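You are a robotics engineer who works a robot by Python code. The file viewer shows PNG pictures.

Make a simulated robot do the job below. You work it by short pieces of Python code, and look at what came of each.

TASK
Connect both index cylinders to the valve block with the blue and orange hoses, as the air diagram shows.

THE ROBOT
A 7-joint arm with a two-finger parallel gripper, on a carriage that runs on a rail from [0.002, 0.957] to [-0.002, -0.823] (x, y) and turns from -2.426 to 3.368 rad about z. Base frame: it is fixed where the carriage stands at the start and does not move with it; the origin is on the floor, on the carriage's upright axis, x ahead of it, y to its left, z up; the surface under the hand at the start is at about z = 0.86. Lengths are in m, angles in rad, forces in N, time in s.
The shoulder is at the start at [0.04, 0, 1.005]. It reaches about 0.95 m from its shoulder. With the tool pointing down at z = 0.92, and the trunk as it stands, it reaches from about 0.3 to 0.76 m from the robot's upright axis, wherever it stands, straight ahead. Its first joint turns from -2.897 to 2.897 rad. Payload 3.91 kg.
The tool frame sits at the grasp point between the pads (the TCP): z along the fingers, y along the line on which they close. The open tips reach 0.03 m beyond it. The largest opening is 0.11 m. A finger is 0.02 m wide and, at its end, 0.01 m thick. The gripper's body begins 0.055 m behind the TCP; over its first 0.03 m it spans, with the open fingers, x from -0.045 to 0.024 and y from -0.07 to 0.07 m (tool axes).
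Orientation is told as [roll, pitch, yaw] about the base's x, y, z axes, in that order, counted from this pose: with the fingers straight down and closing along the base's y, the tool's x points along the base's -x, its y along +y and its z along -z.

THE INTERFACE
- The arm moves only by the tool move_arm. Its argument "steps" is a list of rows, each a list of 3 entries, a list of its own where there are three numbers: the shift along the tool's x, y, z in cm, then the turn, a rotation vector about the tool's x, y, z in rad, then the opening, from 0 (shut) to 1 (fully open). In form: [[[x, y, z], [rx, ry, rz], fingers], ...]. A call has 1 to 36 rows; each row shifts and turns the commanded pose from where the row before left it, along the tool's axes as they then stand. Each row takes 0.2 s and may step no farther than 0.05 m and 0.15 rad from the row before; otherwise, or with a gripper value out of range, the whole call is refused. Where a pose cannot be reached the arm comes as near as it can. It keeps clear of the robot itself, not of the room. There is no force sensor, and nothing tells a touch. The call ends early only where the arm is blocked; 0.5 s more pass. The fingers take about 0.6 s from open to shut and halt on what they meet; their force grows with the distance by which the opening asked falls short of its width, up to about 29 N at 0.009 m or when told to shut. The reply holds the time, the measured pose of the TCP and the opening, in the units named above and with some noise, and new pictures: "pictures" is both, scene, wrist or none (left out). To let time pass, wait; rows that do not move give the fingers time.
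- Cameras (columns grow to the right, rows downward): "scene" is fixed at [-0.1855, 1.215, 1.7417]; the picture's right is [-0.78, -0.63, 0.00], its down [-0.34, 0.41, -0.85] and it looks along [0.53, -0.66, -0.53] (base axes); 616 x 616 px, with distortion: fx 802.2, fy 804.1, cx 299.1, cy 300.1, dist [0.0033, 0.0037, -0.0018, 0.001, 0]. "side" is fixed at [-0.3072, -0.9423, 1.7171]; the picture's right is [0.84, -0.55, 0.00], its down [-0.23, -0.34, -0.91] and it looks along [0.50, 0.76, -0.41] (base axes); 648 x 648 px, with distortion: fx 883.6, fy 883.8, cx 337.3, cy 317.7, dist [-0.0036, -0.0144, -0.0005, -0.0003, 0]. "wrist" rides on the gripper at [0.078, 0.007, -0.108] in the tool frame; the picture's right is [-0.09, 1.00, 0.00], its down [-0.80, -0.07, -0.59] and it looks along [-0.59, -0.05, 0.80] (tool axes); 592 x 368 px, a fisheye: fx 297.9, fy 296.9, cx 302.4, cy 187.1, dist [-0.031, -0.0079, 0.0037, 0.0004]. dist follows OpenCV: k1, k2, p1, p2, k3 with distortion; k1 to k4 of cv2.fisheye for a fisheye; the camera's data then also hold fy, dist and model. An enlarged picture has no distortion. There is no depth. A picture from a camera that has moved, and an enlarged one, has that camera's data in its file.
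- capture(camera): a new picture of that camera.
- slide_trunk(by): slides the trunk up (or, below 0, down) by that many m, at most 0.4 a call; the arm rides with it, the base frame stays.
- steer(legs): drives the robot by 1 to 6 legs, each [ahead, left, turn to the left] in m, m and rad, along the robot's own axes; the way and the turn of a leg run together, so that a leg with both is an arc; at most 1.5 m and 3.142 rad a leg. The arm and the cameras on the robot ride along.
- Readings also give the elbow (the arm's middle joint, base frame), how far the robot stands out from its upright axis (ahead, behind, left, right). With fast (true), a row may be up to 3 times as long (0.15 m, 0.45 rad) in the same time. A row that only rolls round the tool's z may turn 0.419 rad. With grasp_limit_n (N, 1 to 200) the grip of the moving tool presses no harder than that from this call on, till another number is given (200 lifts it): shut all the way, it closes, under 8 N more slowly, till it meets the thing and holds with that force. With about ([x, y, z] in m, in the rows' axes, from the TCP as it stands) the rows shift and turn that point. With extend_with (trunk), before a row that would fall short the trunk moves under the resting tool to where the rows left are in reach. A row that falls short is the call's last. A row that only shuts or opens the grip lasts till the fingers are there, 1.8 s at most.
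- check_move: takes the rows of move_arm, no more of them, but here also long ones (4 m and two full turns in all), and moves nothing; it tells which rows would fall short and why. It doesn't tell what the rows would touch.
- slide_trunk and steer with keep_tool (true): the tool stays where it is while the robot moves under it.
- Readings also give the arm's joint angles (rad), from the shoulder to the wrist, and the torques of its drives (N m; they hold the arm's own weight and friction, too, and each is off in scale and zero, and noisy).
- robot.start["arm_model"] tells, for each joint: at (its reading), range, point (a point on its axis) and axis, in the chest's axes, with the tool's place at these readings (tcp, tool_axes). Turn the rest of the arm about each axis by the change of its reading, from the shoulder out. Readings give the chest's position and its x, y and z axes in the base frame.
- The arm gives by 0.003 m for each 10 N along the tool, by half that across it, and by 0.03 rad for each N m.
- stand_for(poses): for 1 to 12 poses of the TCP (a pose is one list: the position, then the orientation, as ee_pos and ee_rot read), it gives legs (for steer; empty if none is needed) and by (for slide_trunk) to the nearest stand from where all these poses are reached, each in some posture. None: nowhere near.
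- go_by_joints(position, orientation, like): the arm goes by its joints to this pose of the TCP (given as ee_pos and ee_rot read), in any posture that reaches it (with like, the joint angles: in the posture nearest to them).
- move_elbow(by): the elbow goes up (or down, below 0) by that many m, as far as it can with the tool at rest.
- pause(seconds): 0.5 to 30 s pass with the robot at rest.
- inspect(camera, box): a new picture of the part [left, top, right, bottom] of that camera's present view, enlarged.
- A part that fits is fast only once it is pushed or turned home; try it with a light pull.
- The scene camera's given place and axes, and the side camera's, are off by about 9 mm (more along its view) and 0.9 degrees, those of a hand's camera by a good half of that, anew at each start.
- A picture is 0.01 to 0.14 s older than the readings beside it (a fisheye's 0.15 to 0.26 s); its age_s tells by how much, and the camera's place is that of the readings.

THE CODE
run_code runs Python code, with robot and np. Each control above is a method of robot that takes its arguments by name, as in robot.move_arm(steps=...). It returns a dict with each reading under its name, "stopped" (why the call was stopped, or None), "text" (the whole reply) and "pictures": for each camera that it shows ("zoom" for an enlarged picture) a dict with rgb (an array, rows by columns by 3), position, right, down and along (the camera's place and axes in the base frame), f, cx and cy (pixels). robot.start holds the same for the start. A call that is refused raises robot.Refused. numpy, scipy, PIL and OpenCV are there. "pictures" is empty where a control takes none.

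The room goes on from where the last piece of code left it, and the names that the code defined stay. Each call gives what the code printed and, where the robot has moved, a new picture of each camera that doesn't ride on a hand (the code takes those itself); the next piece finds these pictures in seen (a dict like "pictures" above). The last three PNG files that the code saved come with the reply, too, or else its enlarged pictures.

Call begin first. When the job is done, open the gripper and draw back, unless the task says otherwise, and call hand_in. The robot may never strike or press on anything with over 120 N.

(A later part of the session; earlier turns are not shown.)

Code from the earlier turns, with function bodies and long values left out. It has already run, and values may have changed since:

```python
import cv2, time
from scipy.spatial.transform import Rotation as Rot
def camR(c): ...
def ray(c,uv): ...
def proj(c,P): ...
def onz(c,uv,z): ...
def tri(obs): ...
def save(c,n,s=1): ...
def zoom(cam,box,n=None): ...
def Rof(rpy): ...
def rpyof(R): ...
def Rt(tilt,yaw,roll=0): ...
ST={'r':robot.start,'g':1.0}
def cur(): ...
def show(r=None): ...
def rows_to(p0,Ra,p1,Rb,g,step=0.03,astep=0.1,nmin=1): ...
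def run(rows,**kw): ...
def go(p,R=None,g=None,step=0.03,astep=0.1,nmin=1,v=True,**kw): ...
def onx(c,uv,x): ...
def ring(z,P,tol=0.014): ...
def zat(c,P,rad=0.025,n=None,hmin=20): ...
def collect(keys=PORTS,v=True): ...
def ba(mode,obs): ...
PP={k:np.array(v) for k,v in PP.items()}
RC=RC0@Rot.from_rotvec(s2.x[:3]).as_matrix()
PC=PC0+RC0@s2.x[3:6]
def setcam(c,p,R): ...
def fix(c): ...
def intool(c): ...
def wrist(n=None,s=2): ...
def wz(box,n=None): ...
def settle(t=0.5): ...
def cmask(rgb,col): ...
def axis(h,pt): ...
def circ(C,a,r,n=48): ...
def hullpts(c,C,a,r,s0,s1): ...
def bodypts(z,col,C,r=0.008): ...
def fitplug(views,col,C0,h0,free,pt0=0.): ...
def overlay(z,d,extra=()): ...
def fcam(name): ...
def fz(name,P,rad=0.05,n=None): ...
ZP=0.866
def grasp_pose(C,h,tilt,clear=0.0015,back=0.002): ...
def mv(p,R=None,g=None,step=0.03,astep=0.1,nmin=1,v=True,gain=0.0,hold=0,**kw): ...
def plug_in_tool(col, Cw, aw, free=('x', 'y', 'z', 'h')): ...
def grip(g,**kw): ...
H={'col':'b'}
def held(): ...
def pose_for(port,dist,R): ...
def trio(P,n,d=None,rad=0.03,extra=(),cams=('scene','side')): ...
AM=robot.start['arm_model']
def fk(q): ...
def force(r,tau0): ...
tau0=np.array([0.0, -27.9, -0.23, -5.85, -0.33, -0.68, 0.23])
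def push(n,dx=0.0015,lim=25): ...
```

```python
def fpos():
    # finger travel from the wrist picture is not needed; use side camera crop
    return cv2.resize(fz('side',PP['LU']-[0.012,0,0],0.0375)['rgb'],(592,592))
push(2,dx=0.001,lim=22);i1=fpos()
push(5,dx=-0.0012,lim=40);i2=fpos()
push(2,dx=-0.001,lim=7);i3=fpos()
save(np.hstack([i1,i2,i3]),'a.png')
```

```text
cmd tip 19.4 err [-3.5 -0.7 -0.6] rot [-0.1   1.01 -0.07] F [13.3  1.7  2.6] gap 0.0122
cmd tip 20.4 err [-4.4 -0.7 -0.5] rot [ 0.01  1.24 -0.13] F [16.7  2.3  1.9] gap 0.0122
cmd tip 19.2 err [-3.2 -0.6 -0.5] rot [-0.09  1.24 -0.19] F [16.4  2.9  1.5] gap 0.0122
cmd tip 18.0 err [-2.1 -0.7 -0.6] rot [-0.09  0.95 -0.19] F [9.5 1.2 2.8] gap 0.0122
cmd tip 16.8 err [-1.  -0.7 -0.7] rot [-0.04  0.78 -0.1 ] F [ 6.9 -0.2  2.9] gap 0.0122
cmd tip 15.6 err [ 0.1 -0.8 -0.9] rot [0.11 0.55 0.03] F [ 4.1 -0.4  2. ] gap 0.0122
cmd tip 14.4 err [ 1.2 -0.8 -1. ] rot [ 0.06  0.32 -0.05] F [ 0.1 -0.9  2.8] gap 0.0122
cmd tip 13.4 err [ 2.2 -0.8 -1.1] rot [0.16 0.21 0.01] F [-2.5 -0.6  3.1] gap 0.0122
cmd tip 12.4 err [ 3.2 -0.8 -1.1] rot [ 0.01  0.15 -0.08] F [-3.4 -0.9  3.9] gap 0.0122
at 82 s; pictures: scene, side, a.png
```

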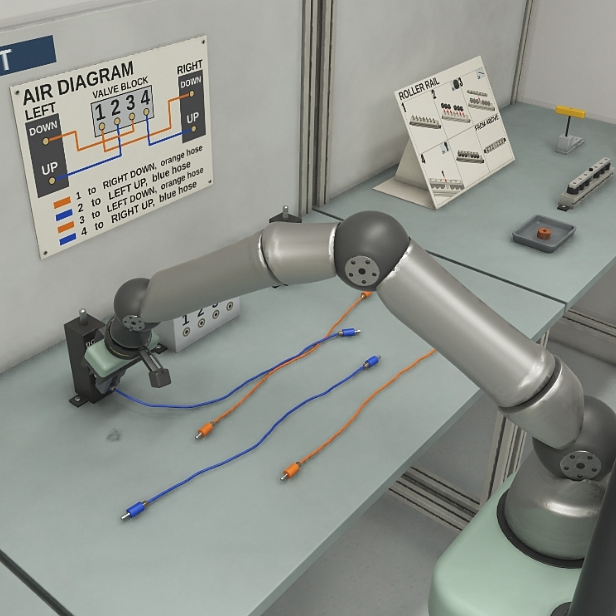

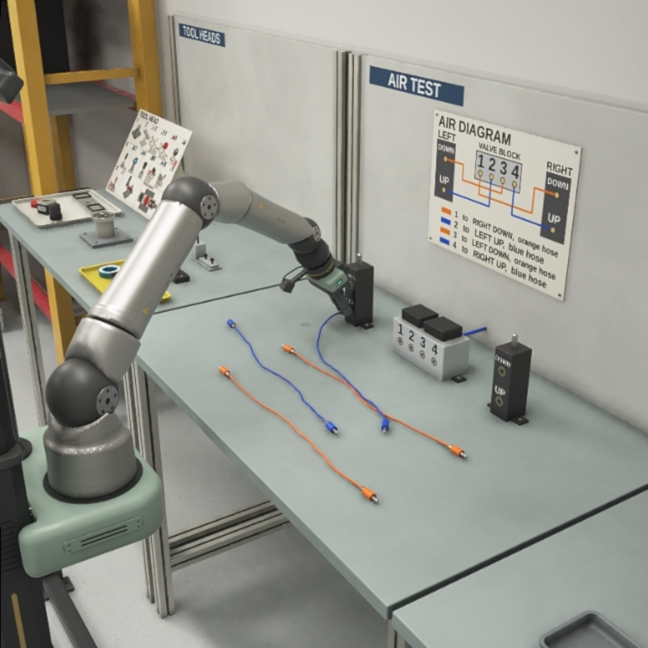

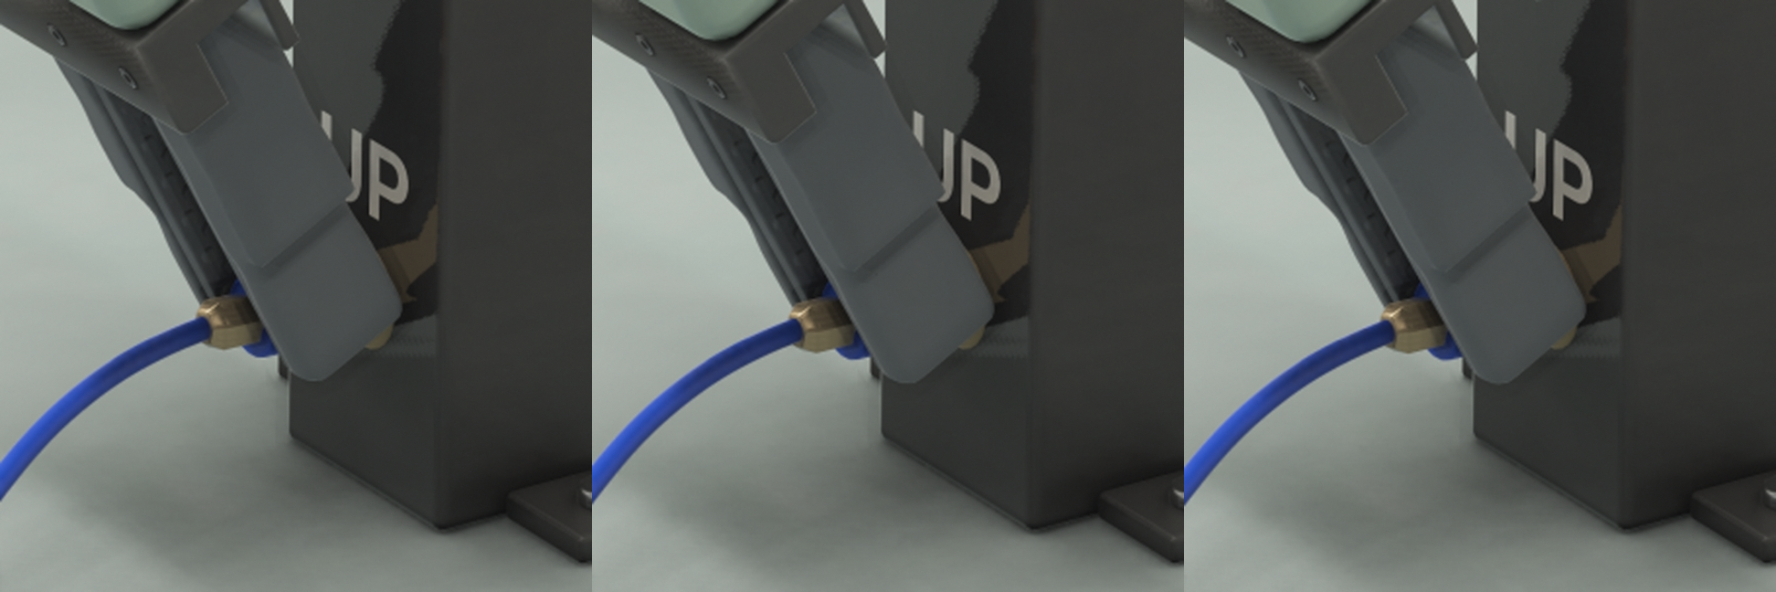

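```python
push(2,dx=-0.001,lim=9)
mv(ST['cp']+[0.0045,0,-0.0005],step=0.002,hold=1)
grip(0.25)
mv(ST['cp']+[-0.012,0,0.02],step=0.01)
mv(ST['cp']+[-0.04,0,0.04],step=0.02,gain=0.3,hold=1)
Z=trio(PP['LU']-[0.012,0,0],'b.png',None)
def look(P,col,h0,tilt=None,n=None):
    c=wrist();z=zat(c,np.array(P),0.05)
    setcam(z,ST['cp']+ST['cR']@PC,ST['cR']@RC)
    _,cen=bodypts(z,col,np.array(P));C0=onz(z,cen,ZP)
    d=fitplug([z],col,C0,h0,['x','y','h'])
    if n: save(overlay(z,d),n)
    return z,d
X,e=tri([(fcam('scene'),(349,332)),(fcam('side'),(385,425))]);print(X,e)
```

```text
cmd tip 11.4 err [ 3.4 -1.2 -1. ] rot [ 0.11  0.03 -0.02] F [-6.5 -0.7  4.4] gap 0.0122
cmd tip 10.4 err [ 4.3 -1.3 -1. ] rot [ 0.16 -0.19  0.12] F [-9.1 -2.1  5.1] gap 0.0122
t 83.9 pos [0.7112 0.5943 0.919 ] err mm [-0.1 -1.2 -0.4] deg [-0.05  0.09 -0.11] gap 0.0122 tau [0.06, -28.52, 0.01, -6.55, -0.32, -0.57, 0.17]
gap 0.0277 None
t 85.6 pos [0.6989 0.5963 0.9388] err mm [-0.4  0.8 -0.6] deg [-0.05  0.09 -0.11] gap 0.0277 tau [0.15, -26.91, -0.04, -6.39, -0.21, -0.47, 0.11]
t 86.5 pos [0.6595 0.5948 0.9794] err mm [ 0.2 -0.7 -0. ] deg [-0.05  0.09 -0.11] gap 0.0277 tau [-0.09, -24.53, -0.29, -6.2, -0.35, -0.47, 0.19]
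[0.5317 0.1766 0.8688] [0.0007, 0.0007]
at 86 s; pictures: scene, side, b.png
```

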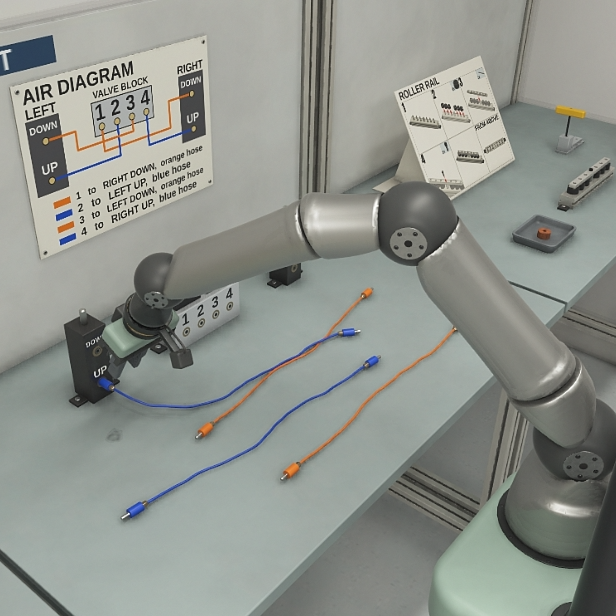

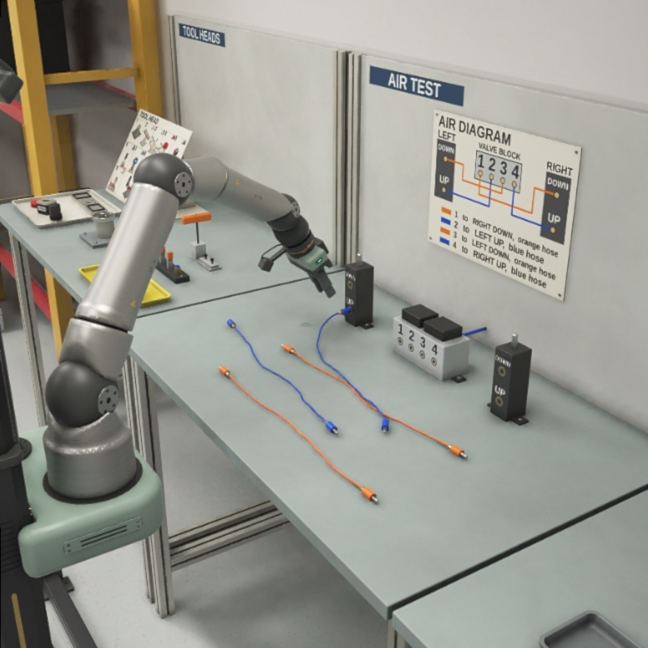

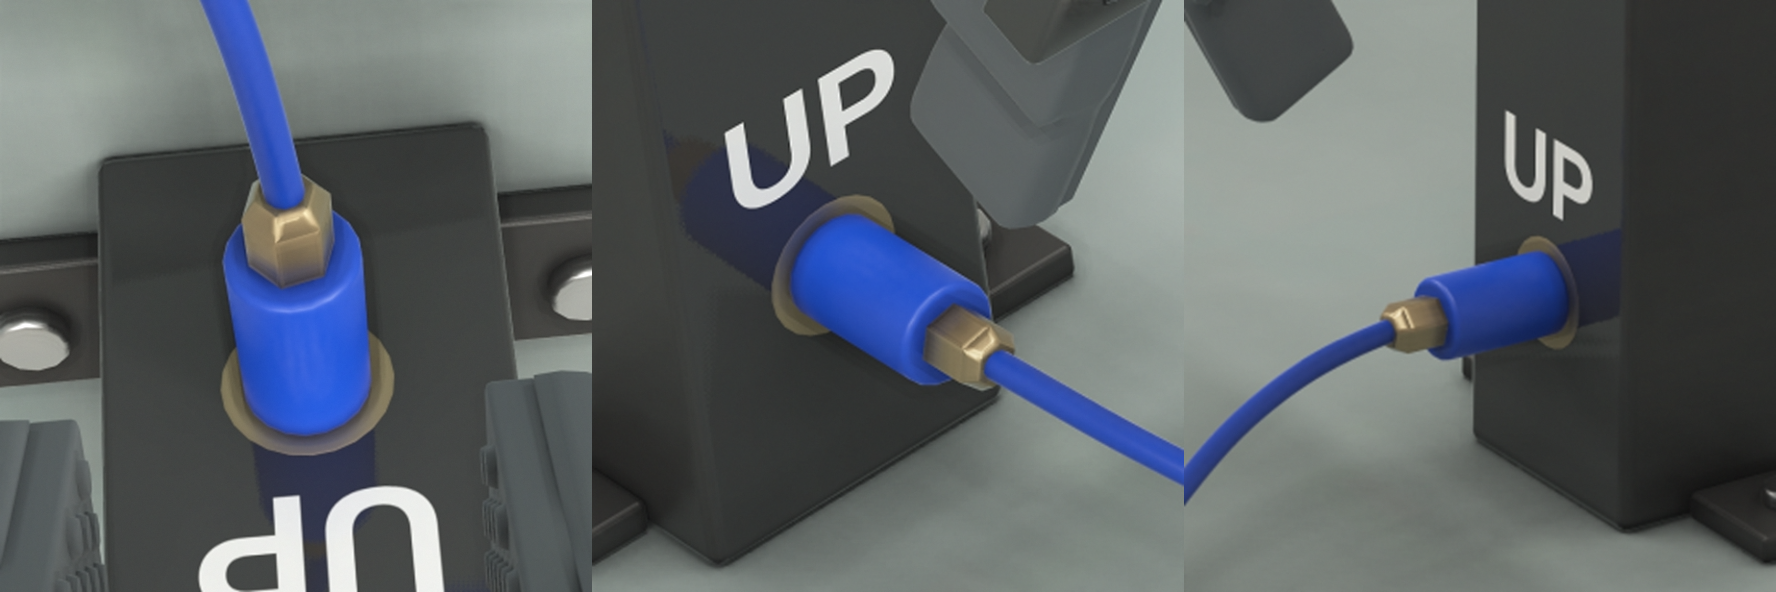

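```python
def chk(p,R):
    t=robot.check_move(steps=rows_to(ST['cp'],ST['cR'],np.array(p,float),R,ST['g'],step=0.05,astep=0.14))['text'];print(t);return 'every row' in t
def hover(P,hdeg,col,tilt,n='a.png'):
    P=np.r_[P[:2],ZP];pg,Rg=grasp_pose(P,np.radians(hdeg),tilt)
    top=pg+[0,0,0.09]
    if not chk(top,Rg): return
    mv(top,Rg,gain=0.3,step=0.035,astep=0.12)
    mv(pg+[0,0,0.05],Rg,gain=0.3,hold=2,g=0.25)
    z,d=look(P,col,np.radians(hdeg))
    c=wrist()
    save(np.hstack([overlay(z,d),cv2.resize(c['rgb'],(952,592))]),n);print(ST['r']['joint angles'])
    return d
mv([0.60,0.42,1.0],Rt(22,-30),gain=0.3)
d=hover([0.5317,0.1766],-112,'b',22)
```

```text
t 88.4 pos [0.6007 0.4211 1.0004] err mm [0.7 1.1 0.4] deg [ 0.25 -0.21 -0.07] gap 0.0277 tau [-0.12, -19.78, -0.72, -6.24, -0.41, -0.23, 0.21]
every row is in reach
t 91.3 pos [0.5368 0.1878 0.9822] err mm [0.8 0.5 0.1] deg [ 0.26 -0.11 -0.13] gap 0.0277 tau [-0.24, -20.61, -2.29, -5.36, -0.64, -0.08, 0.15]
t 92.1 pos [0.536  0.1864 0.9418] err mm [-0.  -0.9 -0.3] deg [ 0.22  0.08 -0.08] gap 0.0277 tau [-0.14, -21.83, -2.76, -4.85, -0.47, -0.05, 0.14]
C [0.5341 0.1786 0.866 ] h -129.0 pt 0.0 r 7.00 L 22.00 med 0.06
[-0.316, 0.602, -0.656, 1.695, -0.028, 0.998, 1.709]
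at 92 s; pictures: scene, side, a.png
```

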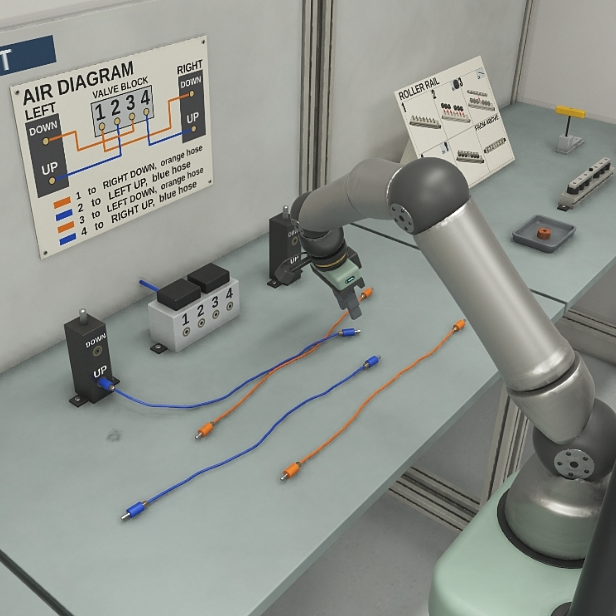

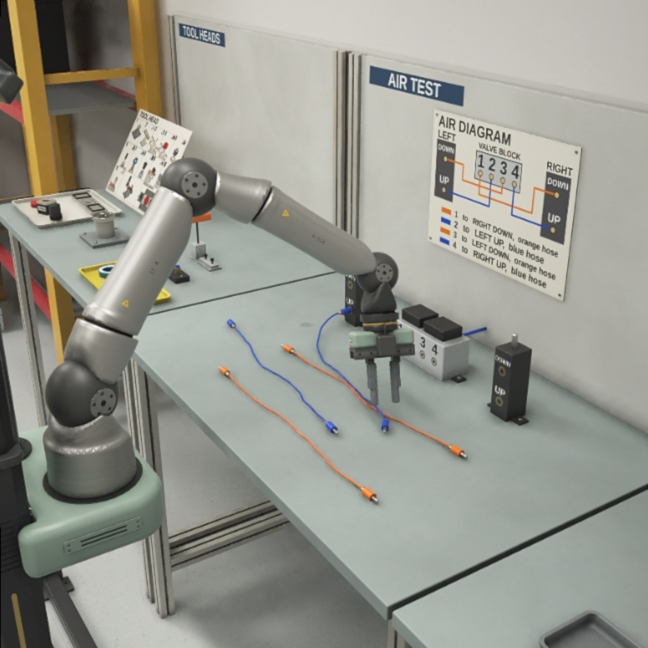

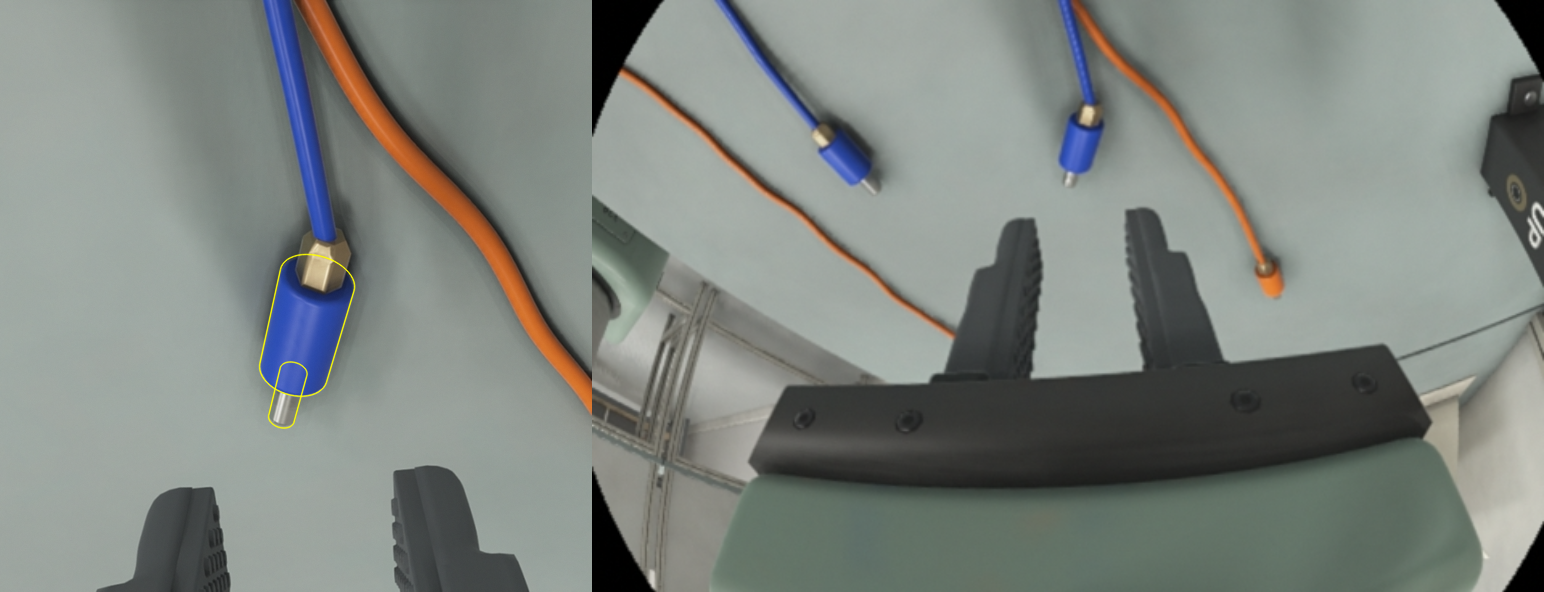

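```python
ZP=0.8668
def descend(d,col,tilt,g=0.22,n='a.png'):
    pg,Rg=grasp_pose(d['C'],d['h'],tilt,clear=0.001)
    mv(pg+[0,0,0.03],Rg,g=g,gain=0.3,astep=0.08,v=False)
    mv(pg+[0,0,0.016],Rg,step=0.008,gain=0.3,hold=2)
    z,d=plug_in_tool(col,np.r_[d['C'][:2],ZP],d['a'],('x','y','h'))
    pg,Rg=grasp_pose(d['C'],d['h'],tilt,clear=0.001)
    mv(pg+[0,0,0.005],Rg,step=0.006,v=False,gain=0.15)
    mv(pg,Rg,step=0.003,hold=2)
    z,d=plug_in_tool(col,d['C'],d['a'],('x','y','h'))
    H['col']=col;H['C']=ST['cR'].T@(d['C']-ST['cp']);H['a']=ST['cR'].T@d['a'];H['tilt']=tilt;print(H)
    trio(d['C'],n,d)
    return d
d=descend(d,'b',22)
```

```text
t 94.4 pos [0.5415 0.1858 0.9109] err mm [ 0.2 -1.7  2.5] deg [-0.23  0.26  0.04] gap 0.0246 tau [0.41, -23.63, -3.07, -4.61, -0.52, 0.07, 0.15]
C [0.5336 0.1775 0.8668] h -129.3 pt 0.0 r 7.00 L 22.00 med 0.06
t 96.1 pos [0.5408 0.1852 0.8913] err mm [-0.1 -1.2 -1.1] deg [ 0.14 -0.18  0.31] gap 0.0246 tau [0.04, -23.78, -3.08, -4.92, -0.48, 0.08, 0.14]
C [0.5341 0.1786 0.8668] h -129.3 pt 0.0 r 7.00 L 22.00 med 0.09
{'col': 'b', 'C': array([-0.    , -0.0004,  0.0276]), 'a': array([-0.9272, -0.0006,  0.3746]), 'tilt': 22}
at 96 s; pictures: scene, side, a.png
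```

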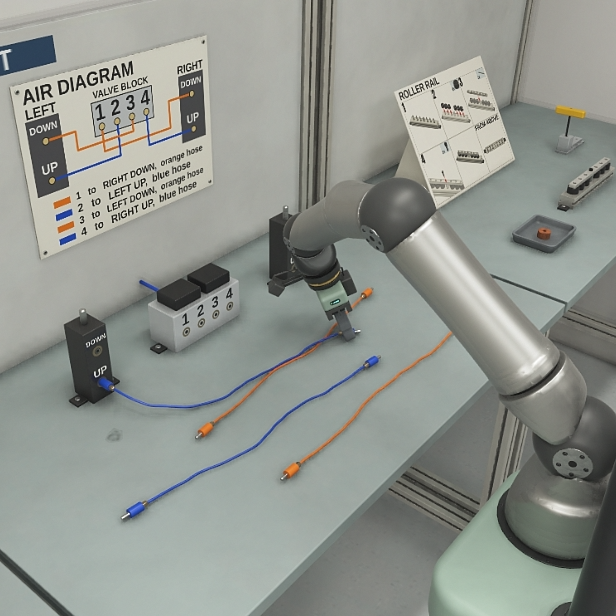

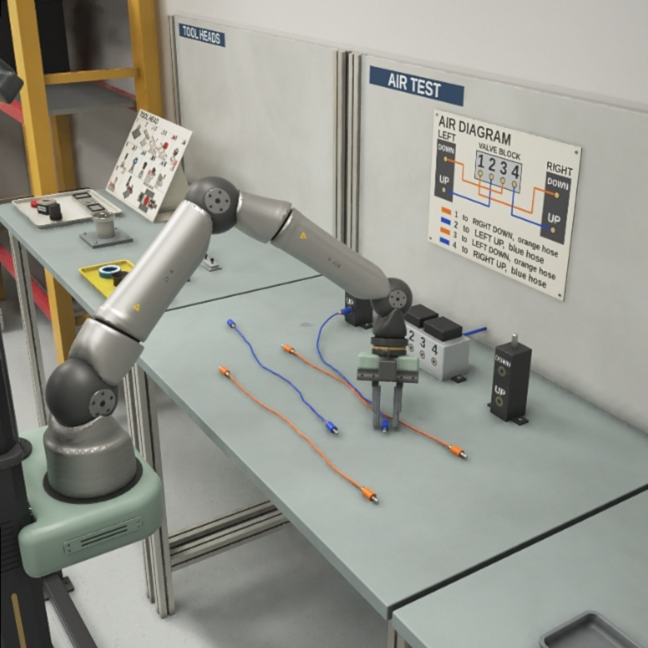

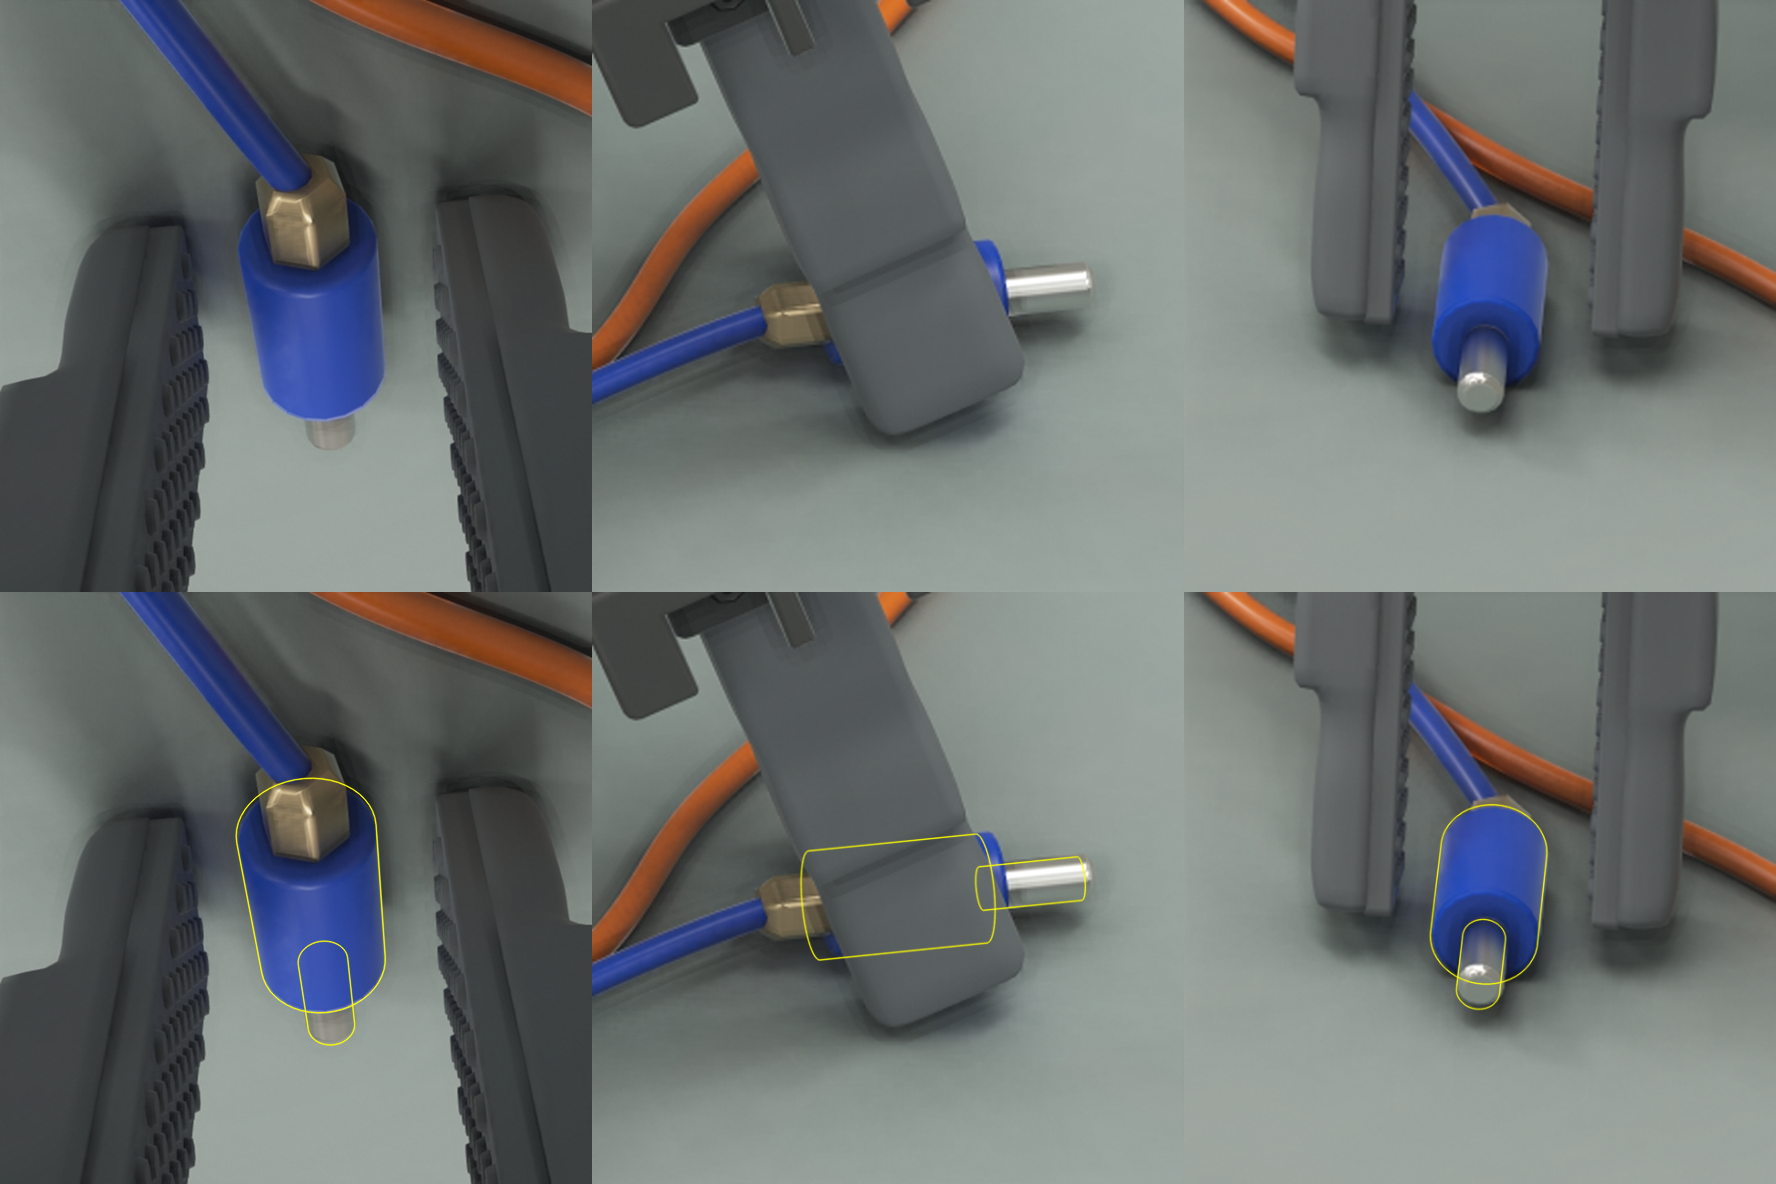

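```python
def close():
    grip(0.17);grip(0.0);settle();H['C'][1]=0;H['a'][1]=0
def present(port):
    RI=Rt(H['tilt'],0)
    mv(pose_for(port,0.035,RI),RI,step=0.02,astep=0.08,gain=0.3)
    mv(pose_for(port,0.010,RI),RI,step=0.008,gain=0.3,hold=2)
    return trio(PP[port]-[0.010,0,0],'a.png',held(),extra=[PP[port]])
close()
mv(ST['cp']+[0.005,0.015,0.045],step=0.012)
mv([0.57,0.25,0.95],Rt(22,-75),step=0.02,astep=0.08,gain=0.3)
mv([0.63,0.33,0.945],Rt(22,-20),step=0.02,astep=0.08,gain=0.3)
Z=present('P2')
```

```text
gap 0.0184 None
gap 0.0123 None
t 99.2 pos [0.5458 0.2025 0.9373] err mm [-0.1  1.1 -0.1] deg [ 0.14 -0.18  0.31] gap 0.0123 tau [0.64, -22.33, -2.92, -5.19, -0.52, 0.13, 0.14]
t 101.9 pos [0.5706 0.2507 0.9504] err mm [0.6 0.7 0.4] deg [-0.03  0.1   0.3 ] gap 0.0123 tau [0.08, -20.57, -1.74, -5.14, -0.37, -0.19, 0.18]
t 104.8 pos [0.6304 0.3294 0.9446] err mm [ 0.4 -0.6 -0.4] deg [-0.1   0.04 -0.21] gap 0.0125 tau [0.07, -22.66, -0.25, -5.11, -0.22, -0.53, 0.21]
t 106.2 pos [0.6661 0.3635 0.9212] err mm [ 0.5 -0.8  0.1] deg [ 0.21 -0.23  0.14] gap 0.0123 tau [0.12, -24.62, 1.33, -5.57, 0.01, -0.58, 0.15]
t 107.5 pos [0.6927 0.3644 0.9197] err mm [ 2.1  0.1 -1.4] deg [-0.11  0.11 -0.1 ] gap 0.0123 tau [-0.08, -25.79, 0.68, -5.48, -0.19, -0.62, 0.26]
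at 108 s; pictures: scene, side, a.png
```

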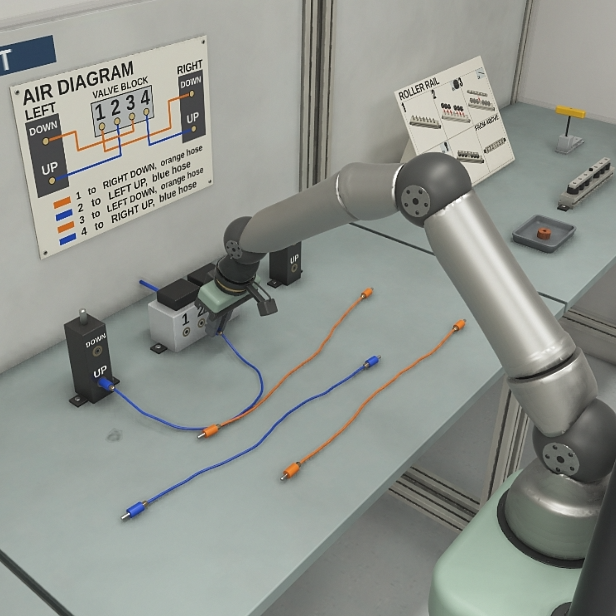

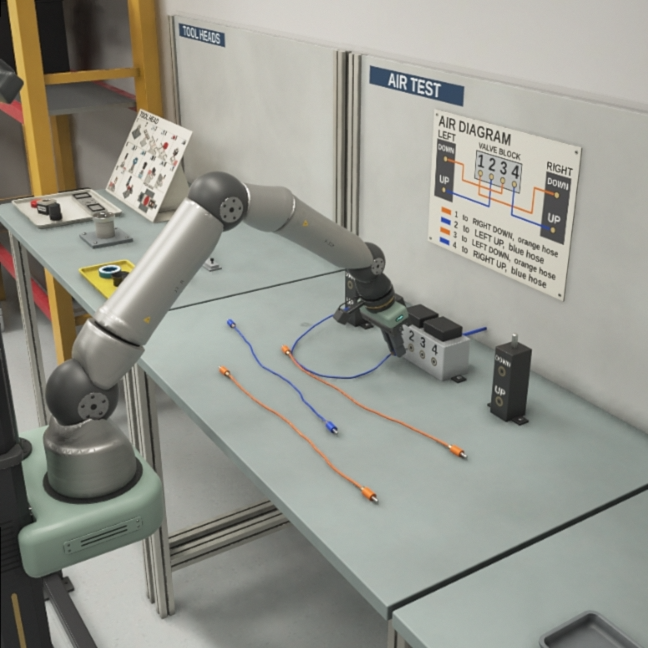

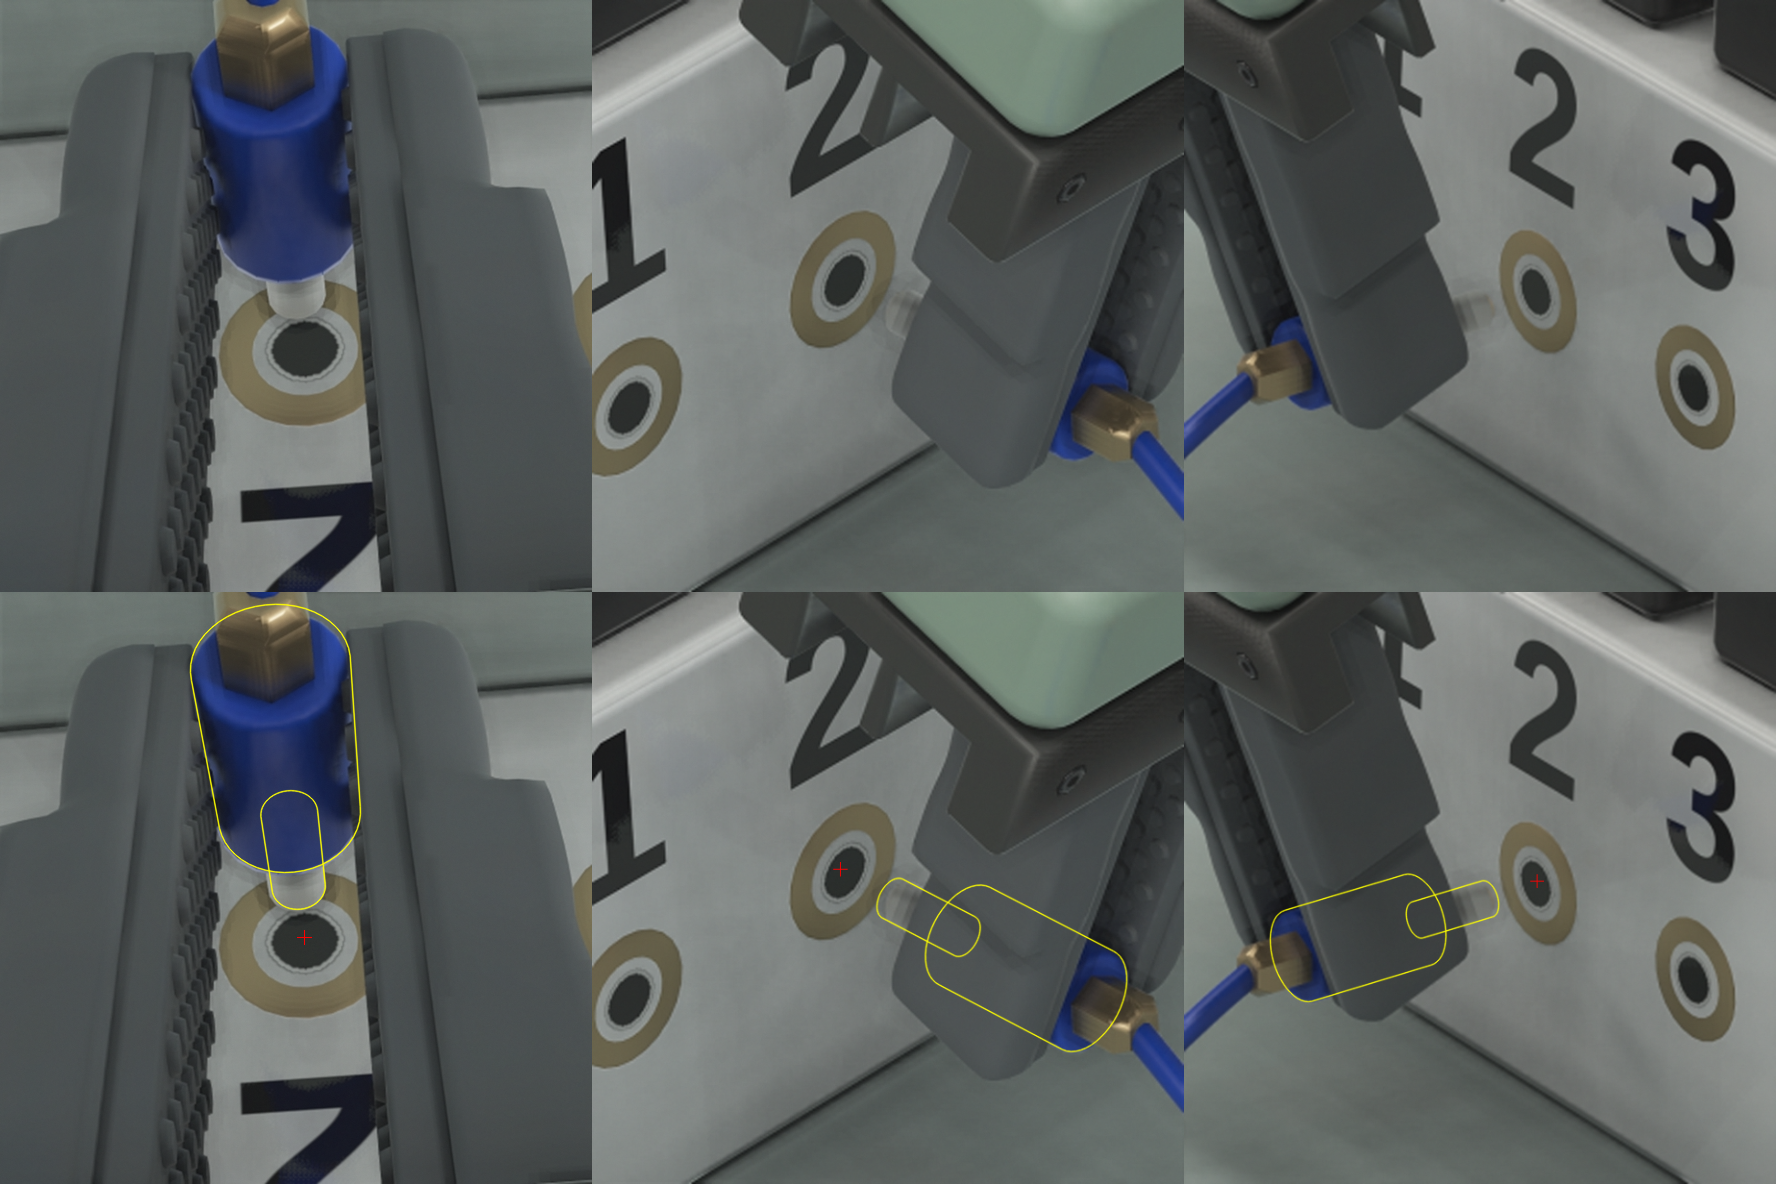

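```python
def depth(): return (held()['tip'][0]-0.735)*1e3
def step(dx,dy=0,dz=0):
    r=mv(ST['cp']+[dx,dy,dz],v=False,hold=1);F=force(r,ST['tau0']);pm,Rm=cur();e=(pm-ST['cp'])*1e3
    print('cmd %.1f meas %.1f'%(depth(),depth()+e[0]),'e',e[1:].round(1),'F',F.round(1),'gap',r['finger_gap'])
    return F,depth()+e[0]
def enter(port,dy=0,dz=0):
    taus=[]
    mv(ST['cp']+[0.002,dy,dz],v=False,hold=1)
    while depth()<-3.5:
        r=mv(ST['cp']+[0.0015,0,0],v=False,hold=1);taus.append(r['joint torques'])
    ST['tau0']=np.mean(taus,0)
    while depth()<7.5:
        F,m=step(0.0018)
        if np.linalg.norm(F)>11: print('high force at the mouth');return False
    return True
def seat(port,lim=19):
    while depth()<23:
        F,m=step(0.0012)
        if F[0]>lim or (F[0]>15 and m>12.5 and depth()-m>4): break
    return trio(PP[port]-[0.010,0,0],'a.png')
if enter('P2'): Z=seat('P2')
else: Z=trio(PP['P2']-[0.010,0,0],'a.png')
```

```text
cmd -1.1 meas -0.0 e [-0.1  0.1] F [-0.8  0.2  0.9] gap 0.0123
cmd 0.7 meas 0.5 e [1.  0.8] F [-0.3  0.2  0.5] gap 0.0123
cmd 2.5 meas 2.4 e [ 0.7 -0.3] F [0.9 0.9 1.3] gap 0.0123
cmd 4.3 meas 3.7 e [ 0.1 -0.9] F [2.1 1.5 1.6] gap 0.0123
cmd 6.1 meas 5.0 e [ 1.  -0.5] F [3.2 1.3 1.3] gap 0.0123
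cmd 7.9 meas 7.5 e [0.4 0.5] F [3.5 1.1 0.4] gap 0.0123
cmd 9.1 meas 7.9 e [0.4 0.6] F [4.2 1.2 0.6] gap 0.0123
cmd 10.3 meas 7.7 e [-0.4 -0.5] F [6.3 0.8 0.4] gap 0.0123
cmd 11.5 meas 8.9 e [0.4 0.6] F [ 8.4  1.  -0.1] gap 0.0123
cmd 12.7 meas 9.0 e [0.4 0.6] F [8.9 0.9 0.2] gap 0.0123
cmd 13.9 meas 9.4 e [0.2 0.3] F [10.9  1.2 -0.4] gap 0.0123
cmd 15.1 meas 12.2 e [0.6 1.1] F [9.9 1.7 0.2] gap 0.0123
cmd 16.3 meas 12.5 e [-0.   0.2] F [9.8 1.1 0.1] gap 0.0123
cmd 17.5 meas 13.6 e [-0.   0.1] F [10.1  0.8  0.9] gap 0.0123
cmd 18.7 meas 13.7 e [-0.   0.2] F [13.   1.   0.8] gap 0.0123
cmd 19.9 meas 13.8 e [-0.   0.2] F [16.8  1.   0.2] gap 0.0123
at 118 s; pictures: scene, side, a.png
```

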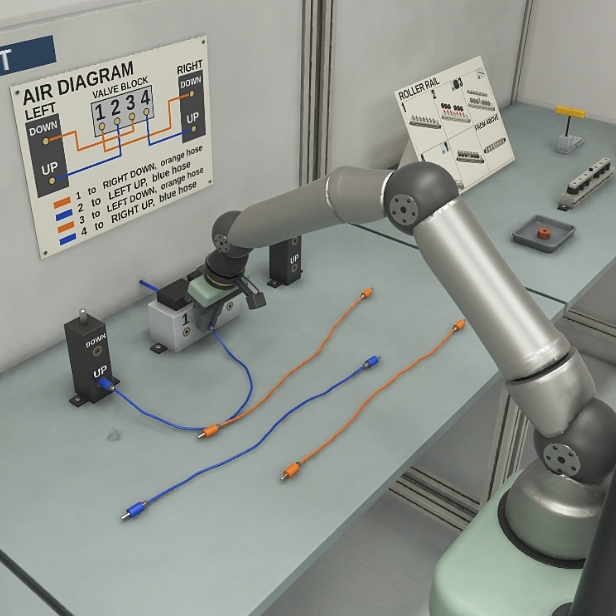

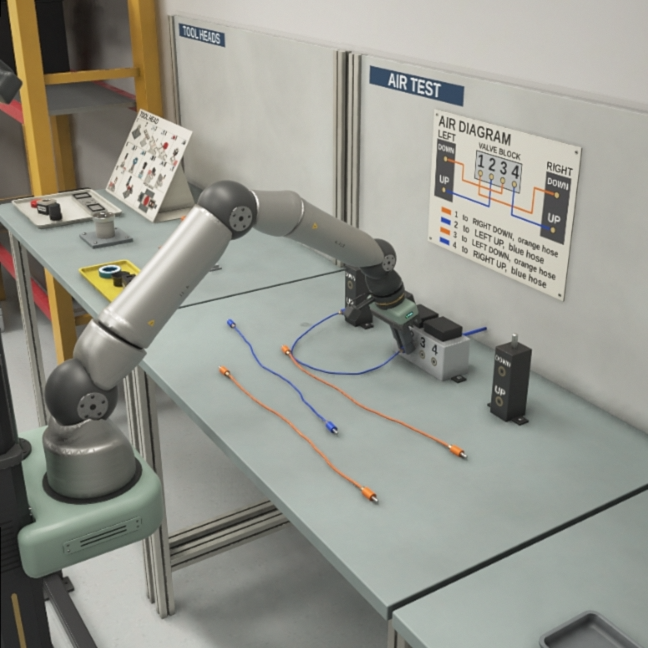

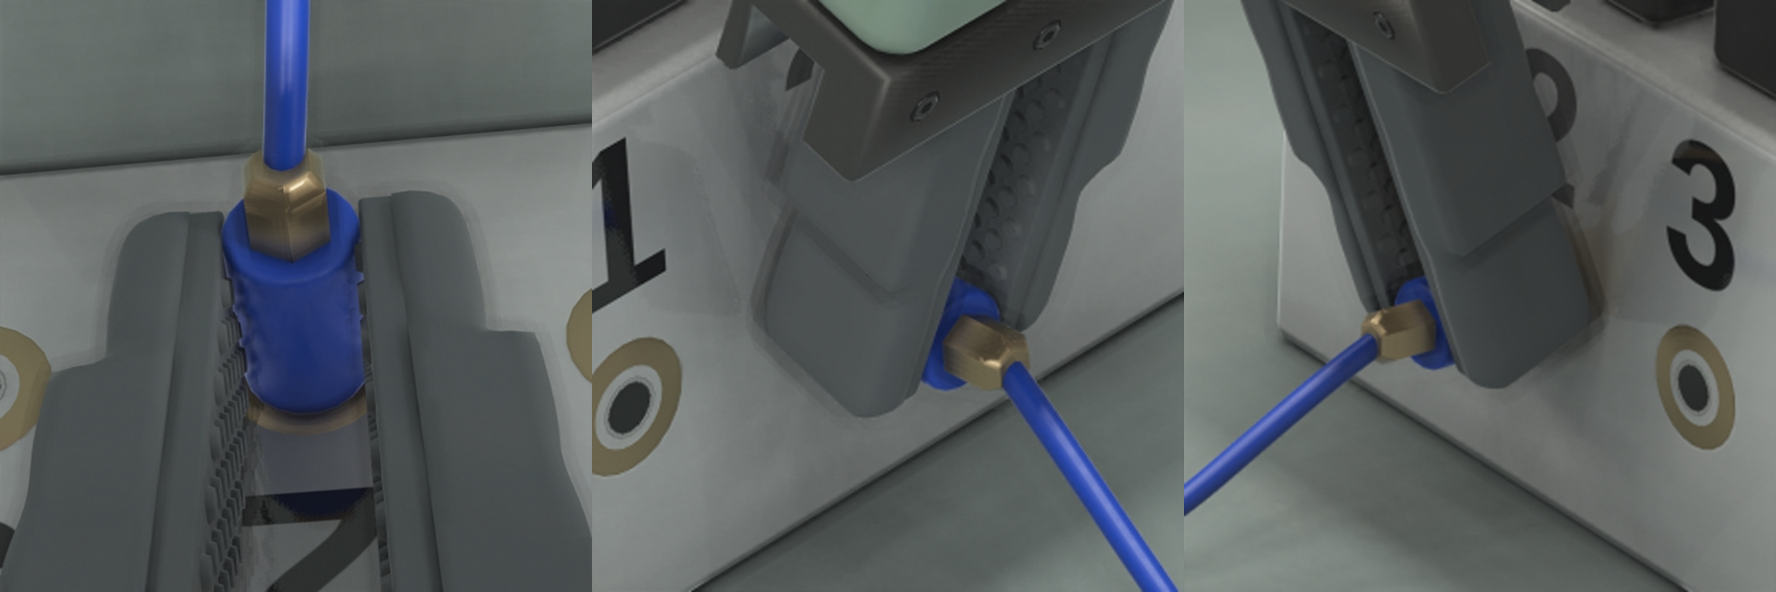

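```python
def tug_release(port,g=0.2,n='b.png'):
    _,m0=step(-0.002)
    mv(ST['cp']+[(m0-depth())*1e-3,0,0],step=0.002,v=False)
    for i in range(4):
        F,m=step(-0.001)
        if F[0]<-6: break
    if m<m0-1.8: print('PLUG MOVED OUT');return False
    mv(ST['cp']+[(m0-0.4-depth())*1e-3,0,0],step=0.002,v=False,hold=1)
    grip(g)
    mv(ST['cp']+[-0.010,0,0.022],step=0.008,v=False)
    mv(ST['cp']+[-0.04,0,0.04],step=0.02,gain=0.3,hold=1)
    trio(PP[port]-[0.012,0,0],n,None);return True
if tug_release('P2'):
    X,e=tri([(fcam('scene'),(209,432)),(fcam('side'),(287,351))]);print(X,e)
    mv([0.58,0.46,1.0],Rt(22,45),gain=0.3)
    d=hover(X,90,'o',22)
```

```text
cmd 17.9 meas 13.8 e [-0.   0.2] F [11.4  1.7  2.8] gap 0.0123
cmd 12.8 meas 13.3 e [-0.  -0.2] F [-2.5  1.2  2. ] gap 0.0123
cmd 11.8 meas 13.2 e [-0.  -0.3] F [-4.7  1.   2.3] gap 0.0123
cmd 10.8 meas 13.4 e [ 0.2 -0.6] F [-9.2  1.   4.7] gap 0.0123
gap 0.0222 None
t 124.6 pos [0.6619 0.3655 0.9822] err mm [-2.1  1.2 -0.5] deg [-0.13  0.19 -0.09] gap 0.0222 tau [0.28, -22.6, 0.98, -6.26, -0.08, -0.44, 0.12]
[0.5373 0.5438 0.865 ] [0.0007, 0.0007]
t 126.7 pos [0.5799 0.4594 1.0025] err mm [-0.1 -0.6  2.5] deg [ 0.31 -0.01  0.24] gap 0.0222 tau [0.46, -18.38, 2.04, -5.85, 0.31, -0.3, 0.18]
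every row is in reach
t 128.8 pos [0.5373 0.5318 0.9816] err mm [ 0.  -0.5 -1.3] deg [-0.06 -0.11 -0.03] gap 0.0222 tau [0.19, -19.57, 3.33, -5.37, 0.43, -0.18, 0.23]
t 129.7 pos [0.5366 0.5329 0.9423] err mm [-0.7  0.6 -0.6] deg [ 0.12 -0.21  0.04] gap 0.027 tau [0.42, -20.77, 3.65, -5.07, 0.38, -0.2, 0.2]
C [0.5371 0.5439 0.8668] h 80.5 pt 0.0 r 7.00 L 22.00 med 0.22
[0.298, 0.559, 0.693, 1.782, 0.031, 0.792, -1.3]
at 130 s; pictures: scene, side, b.png, a.png
```

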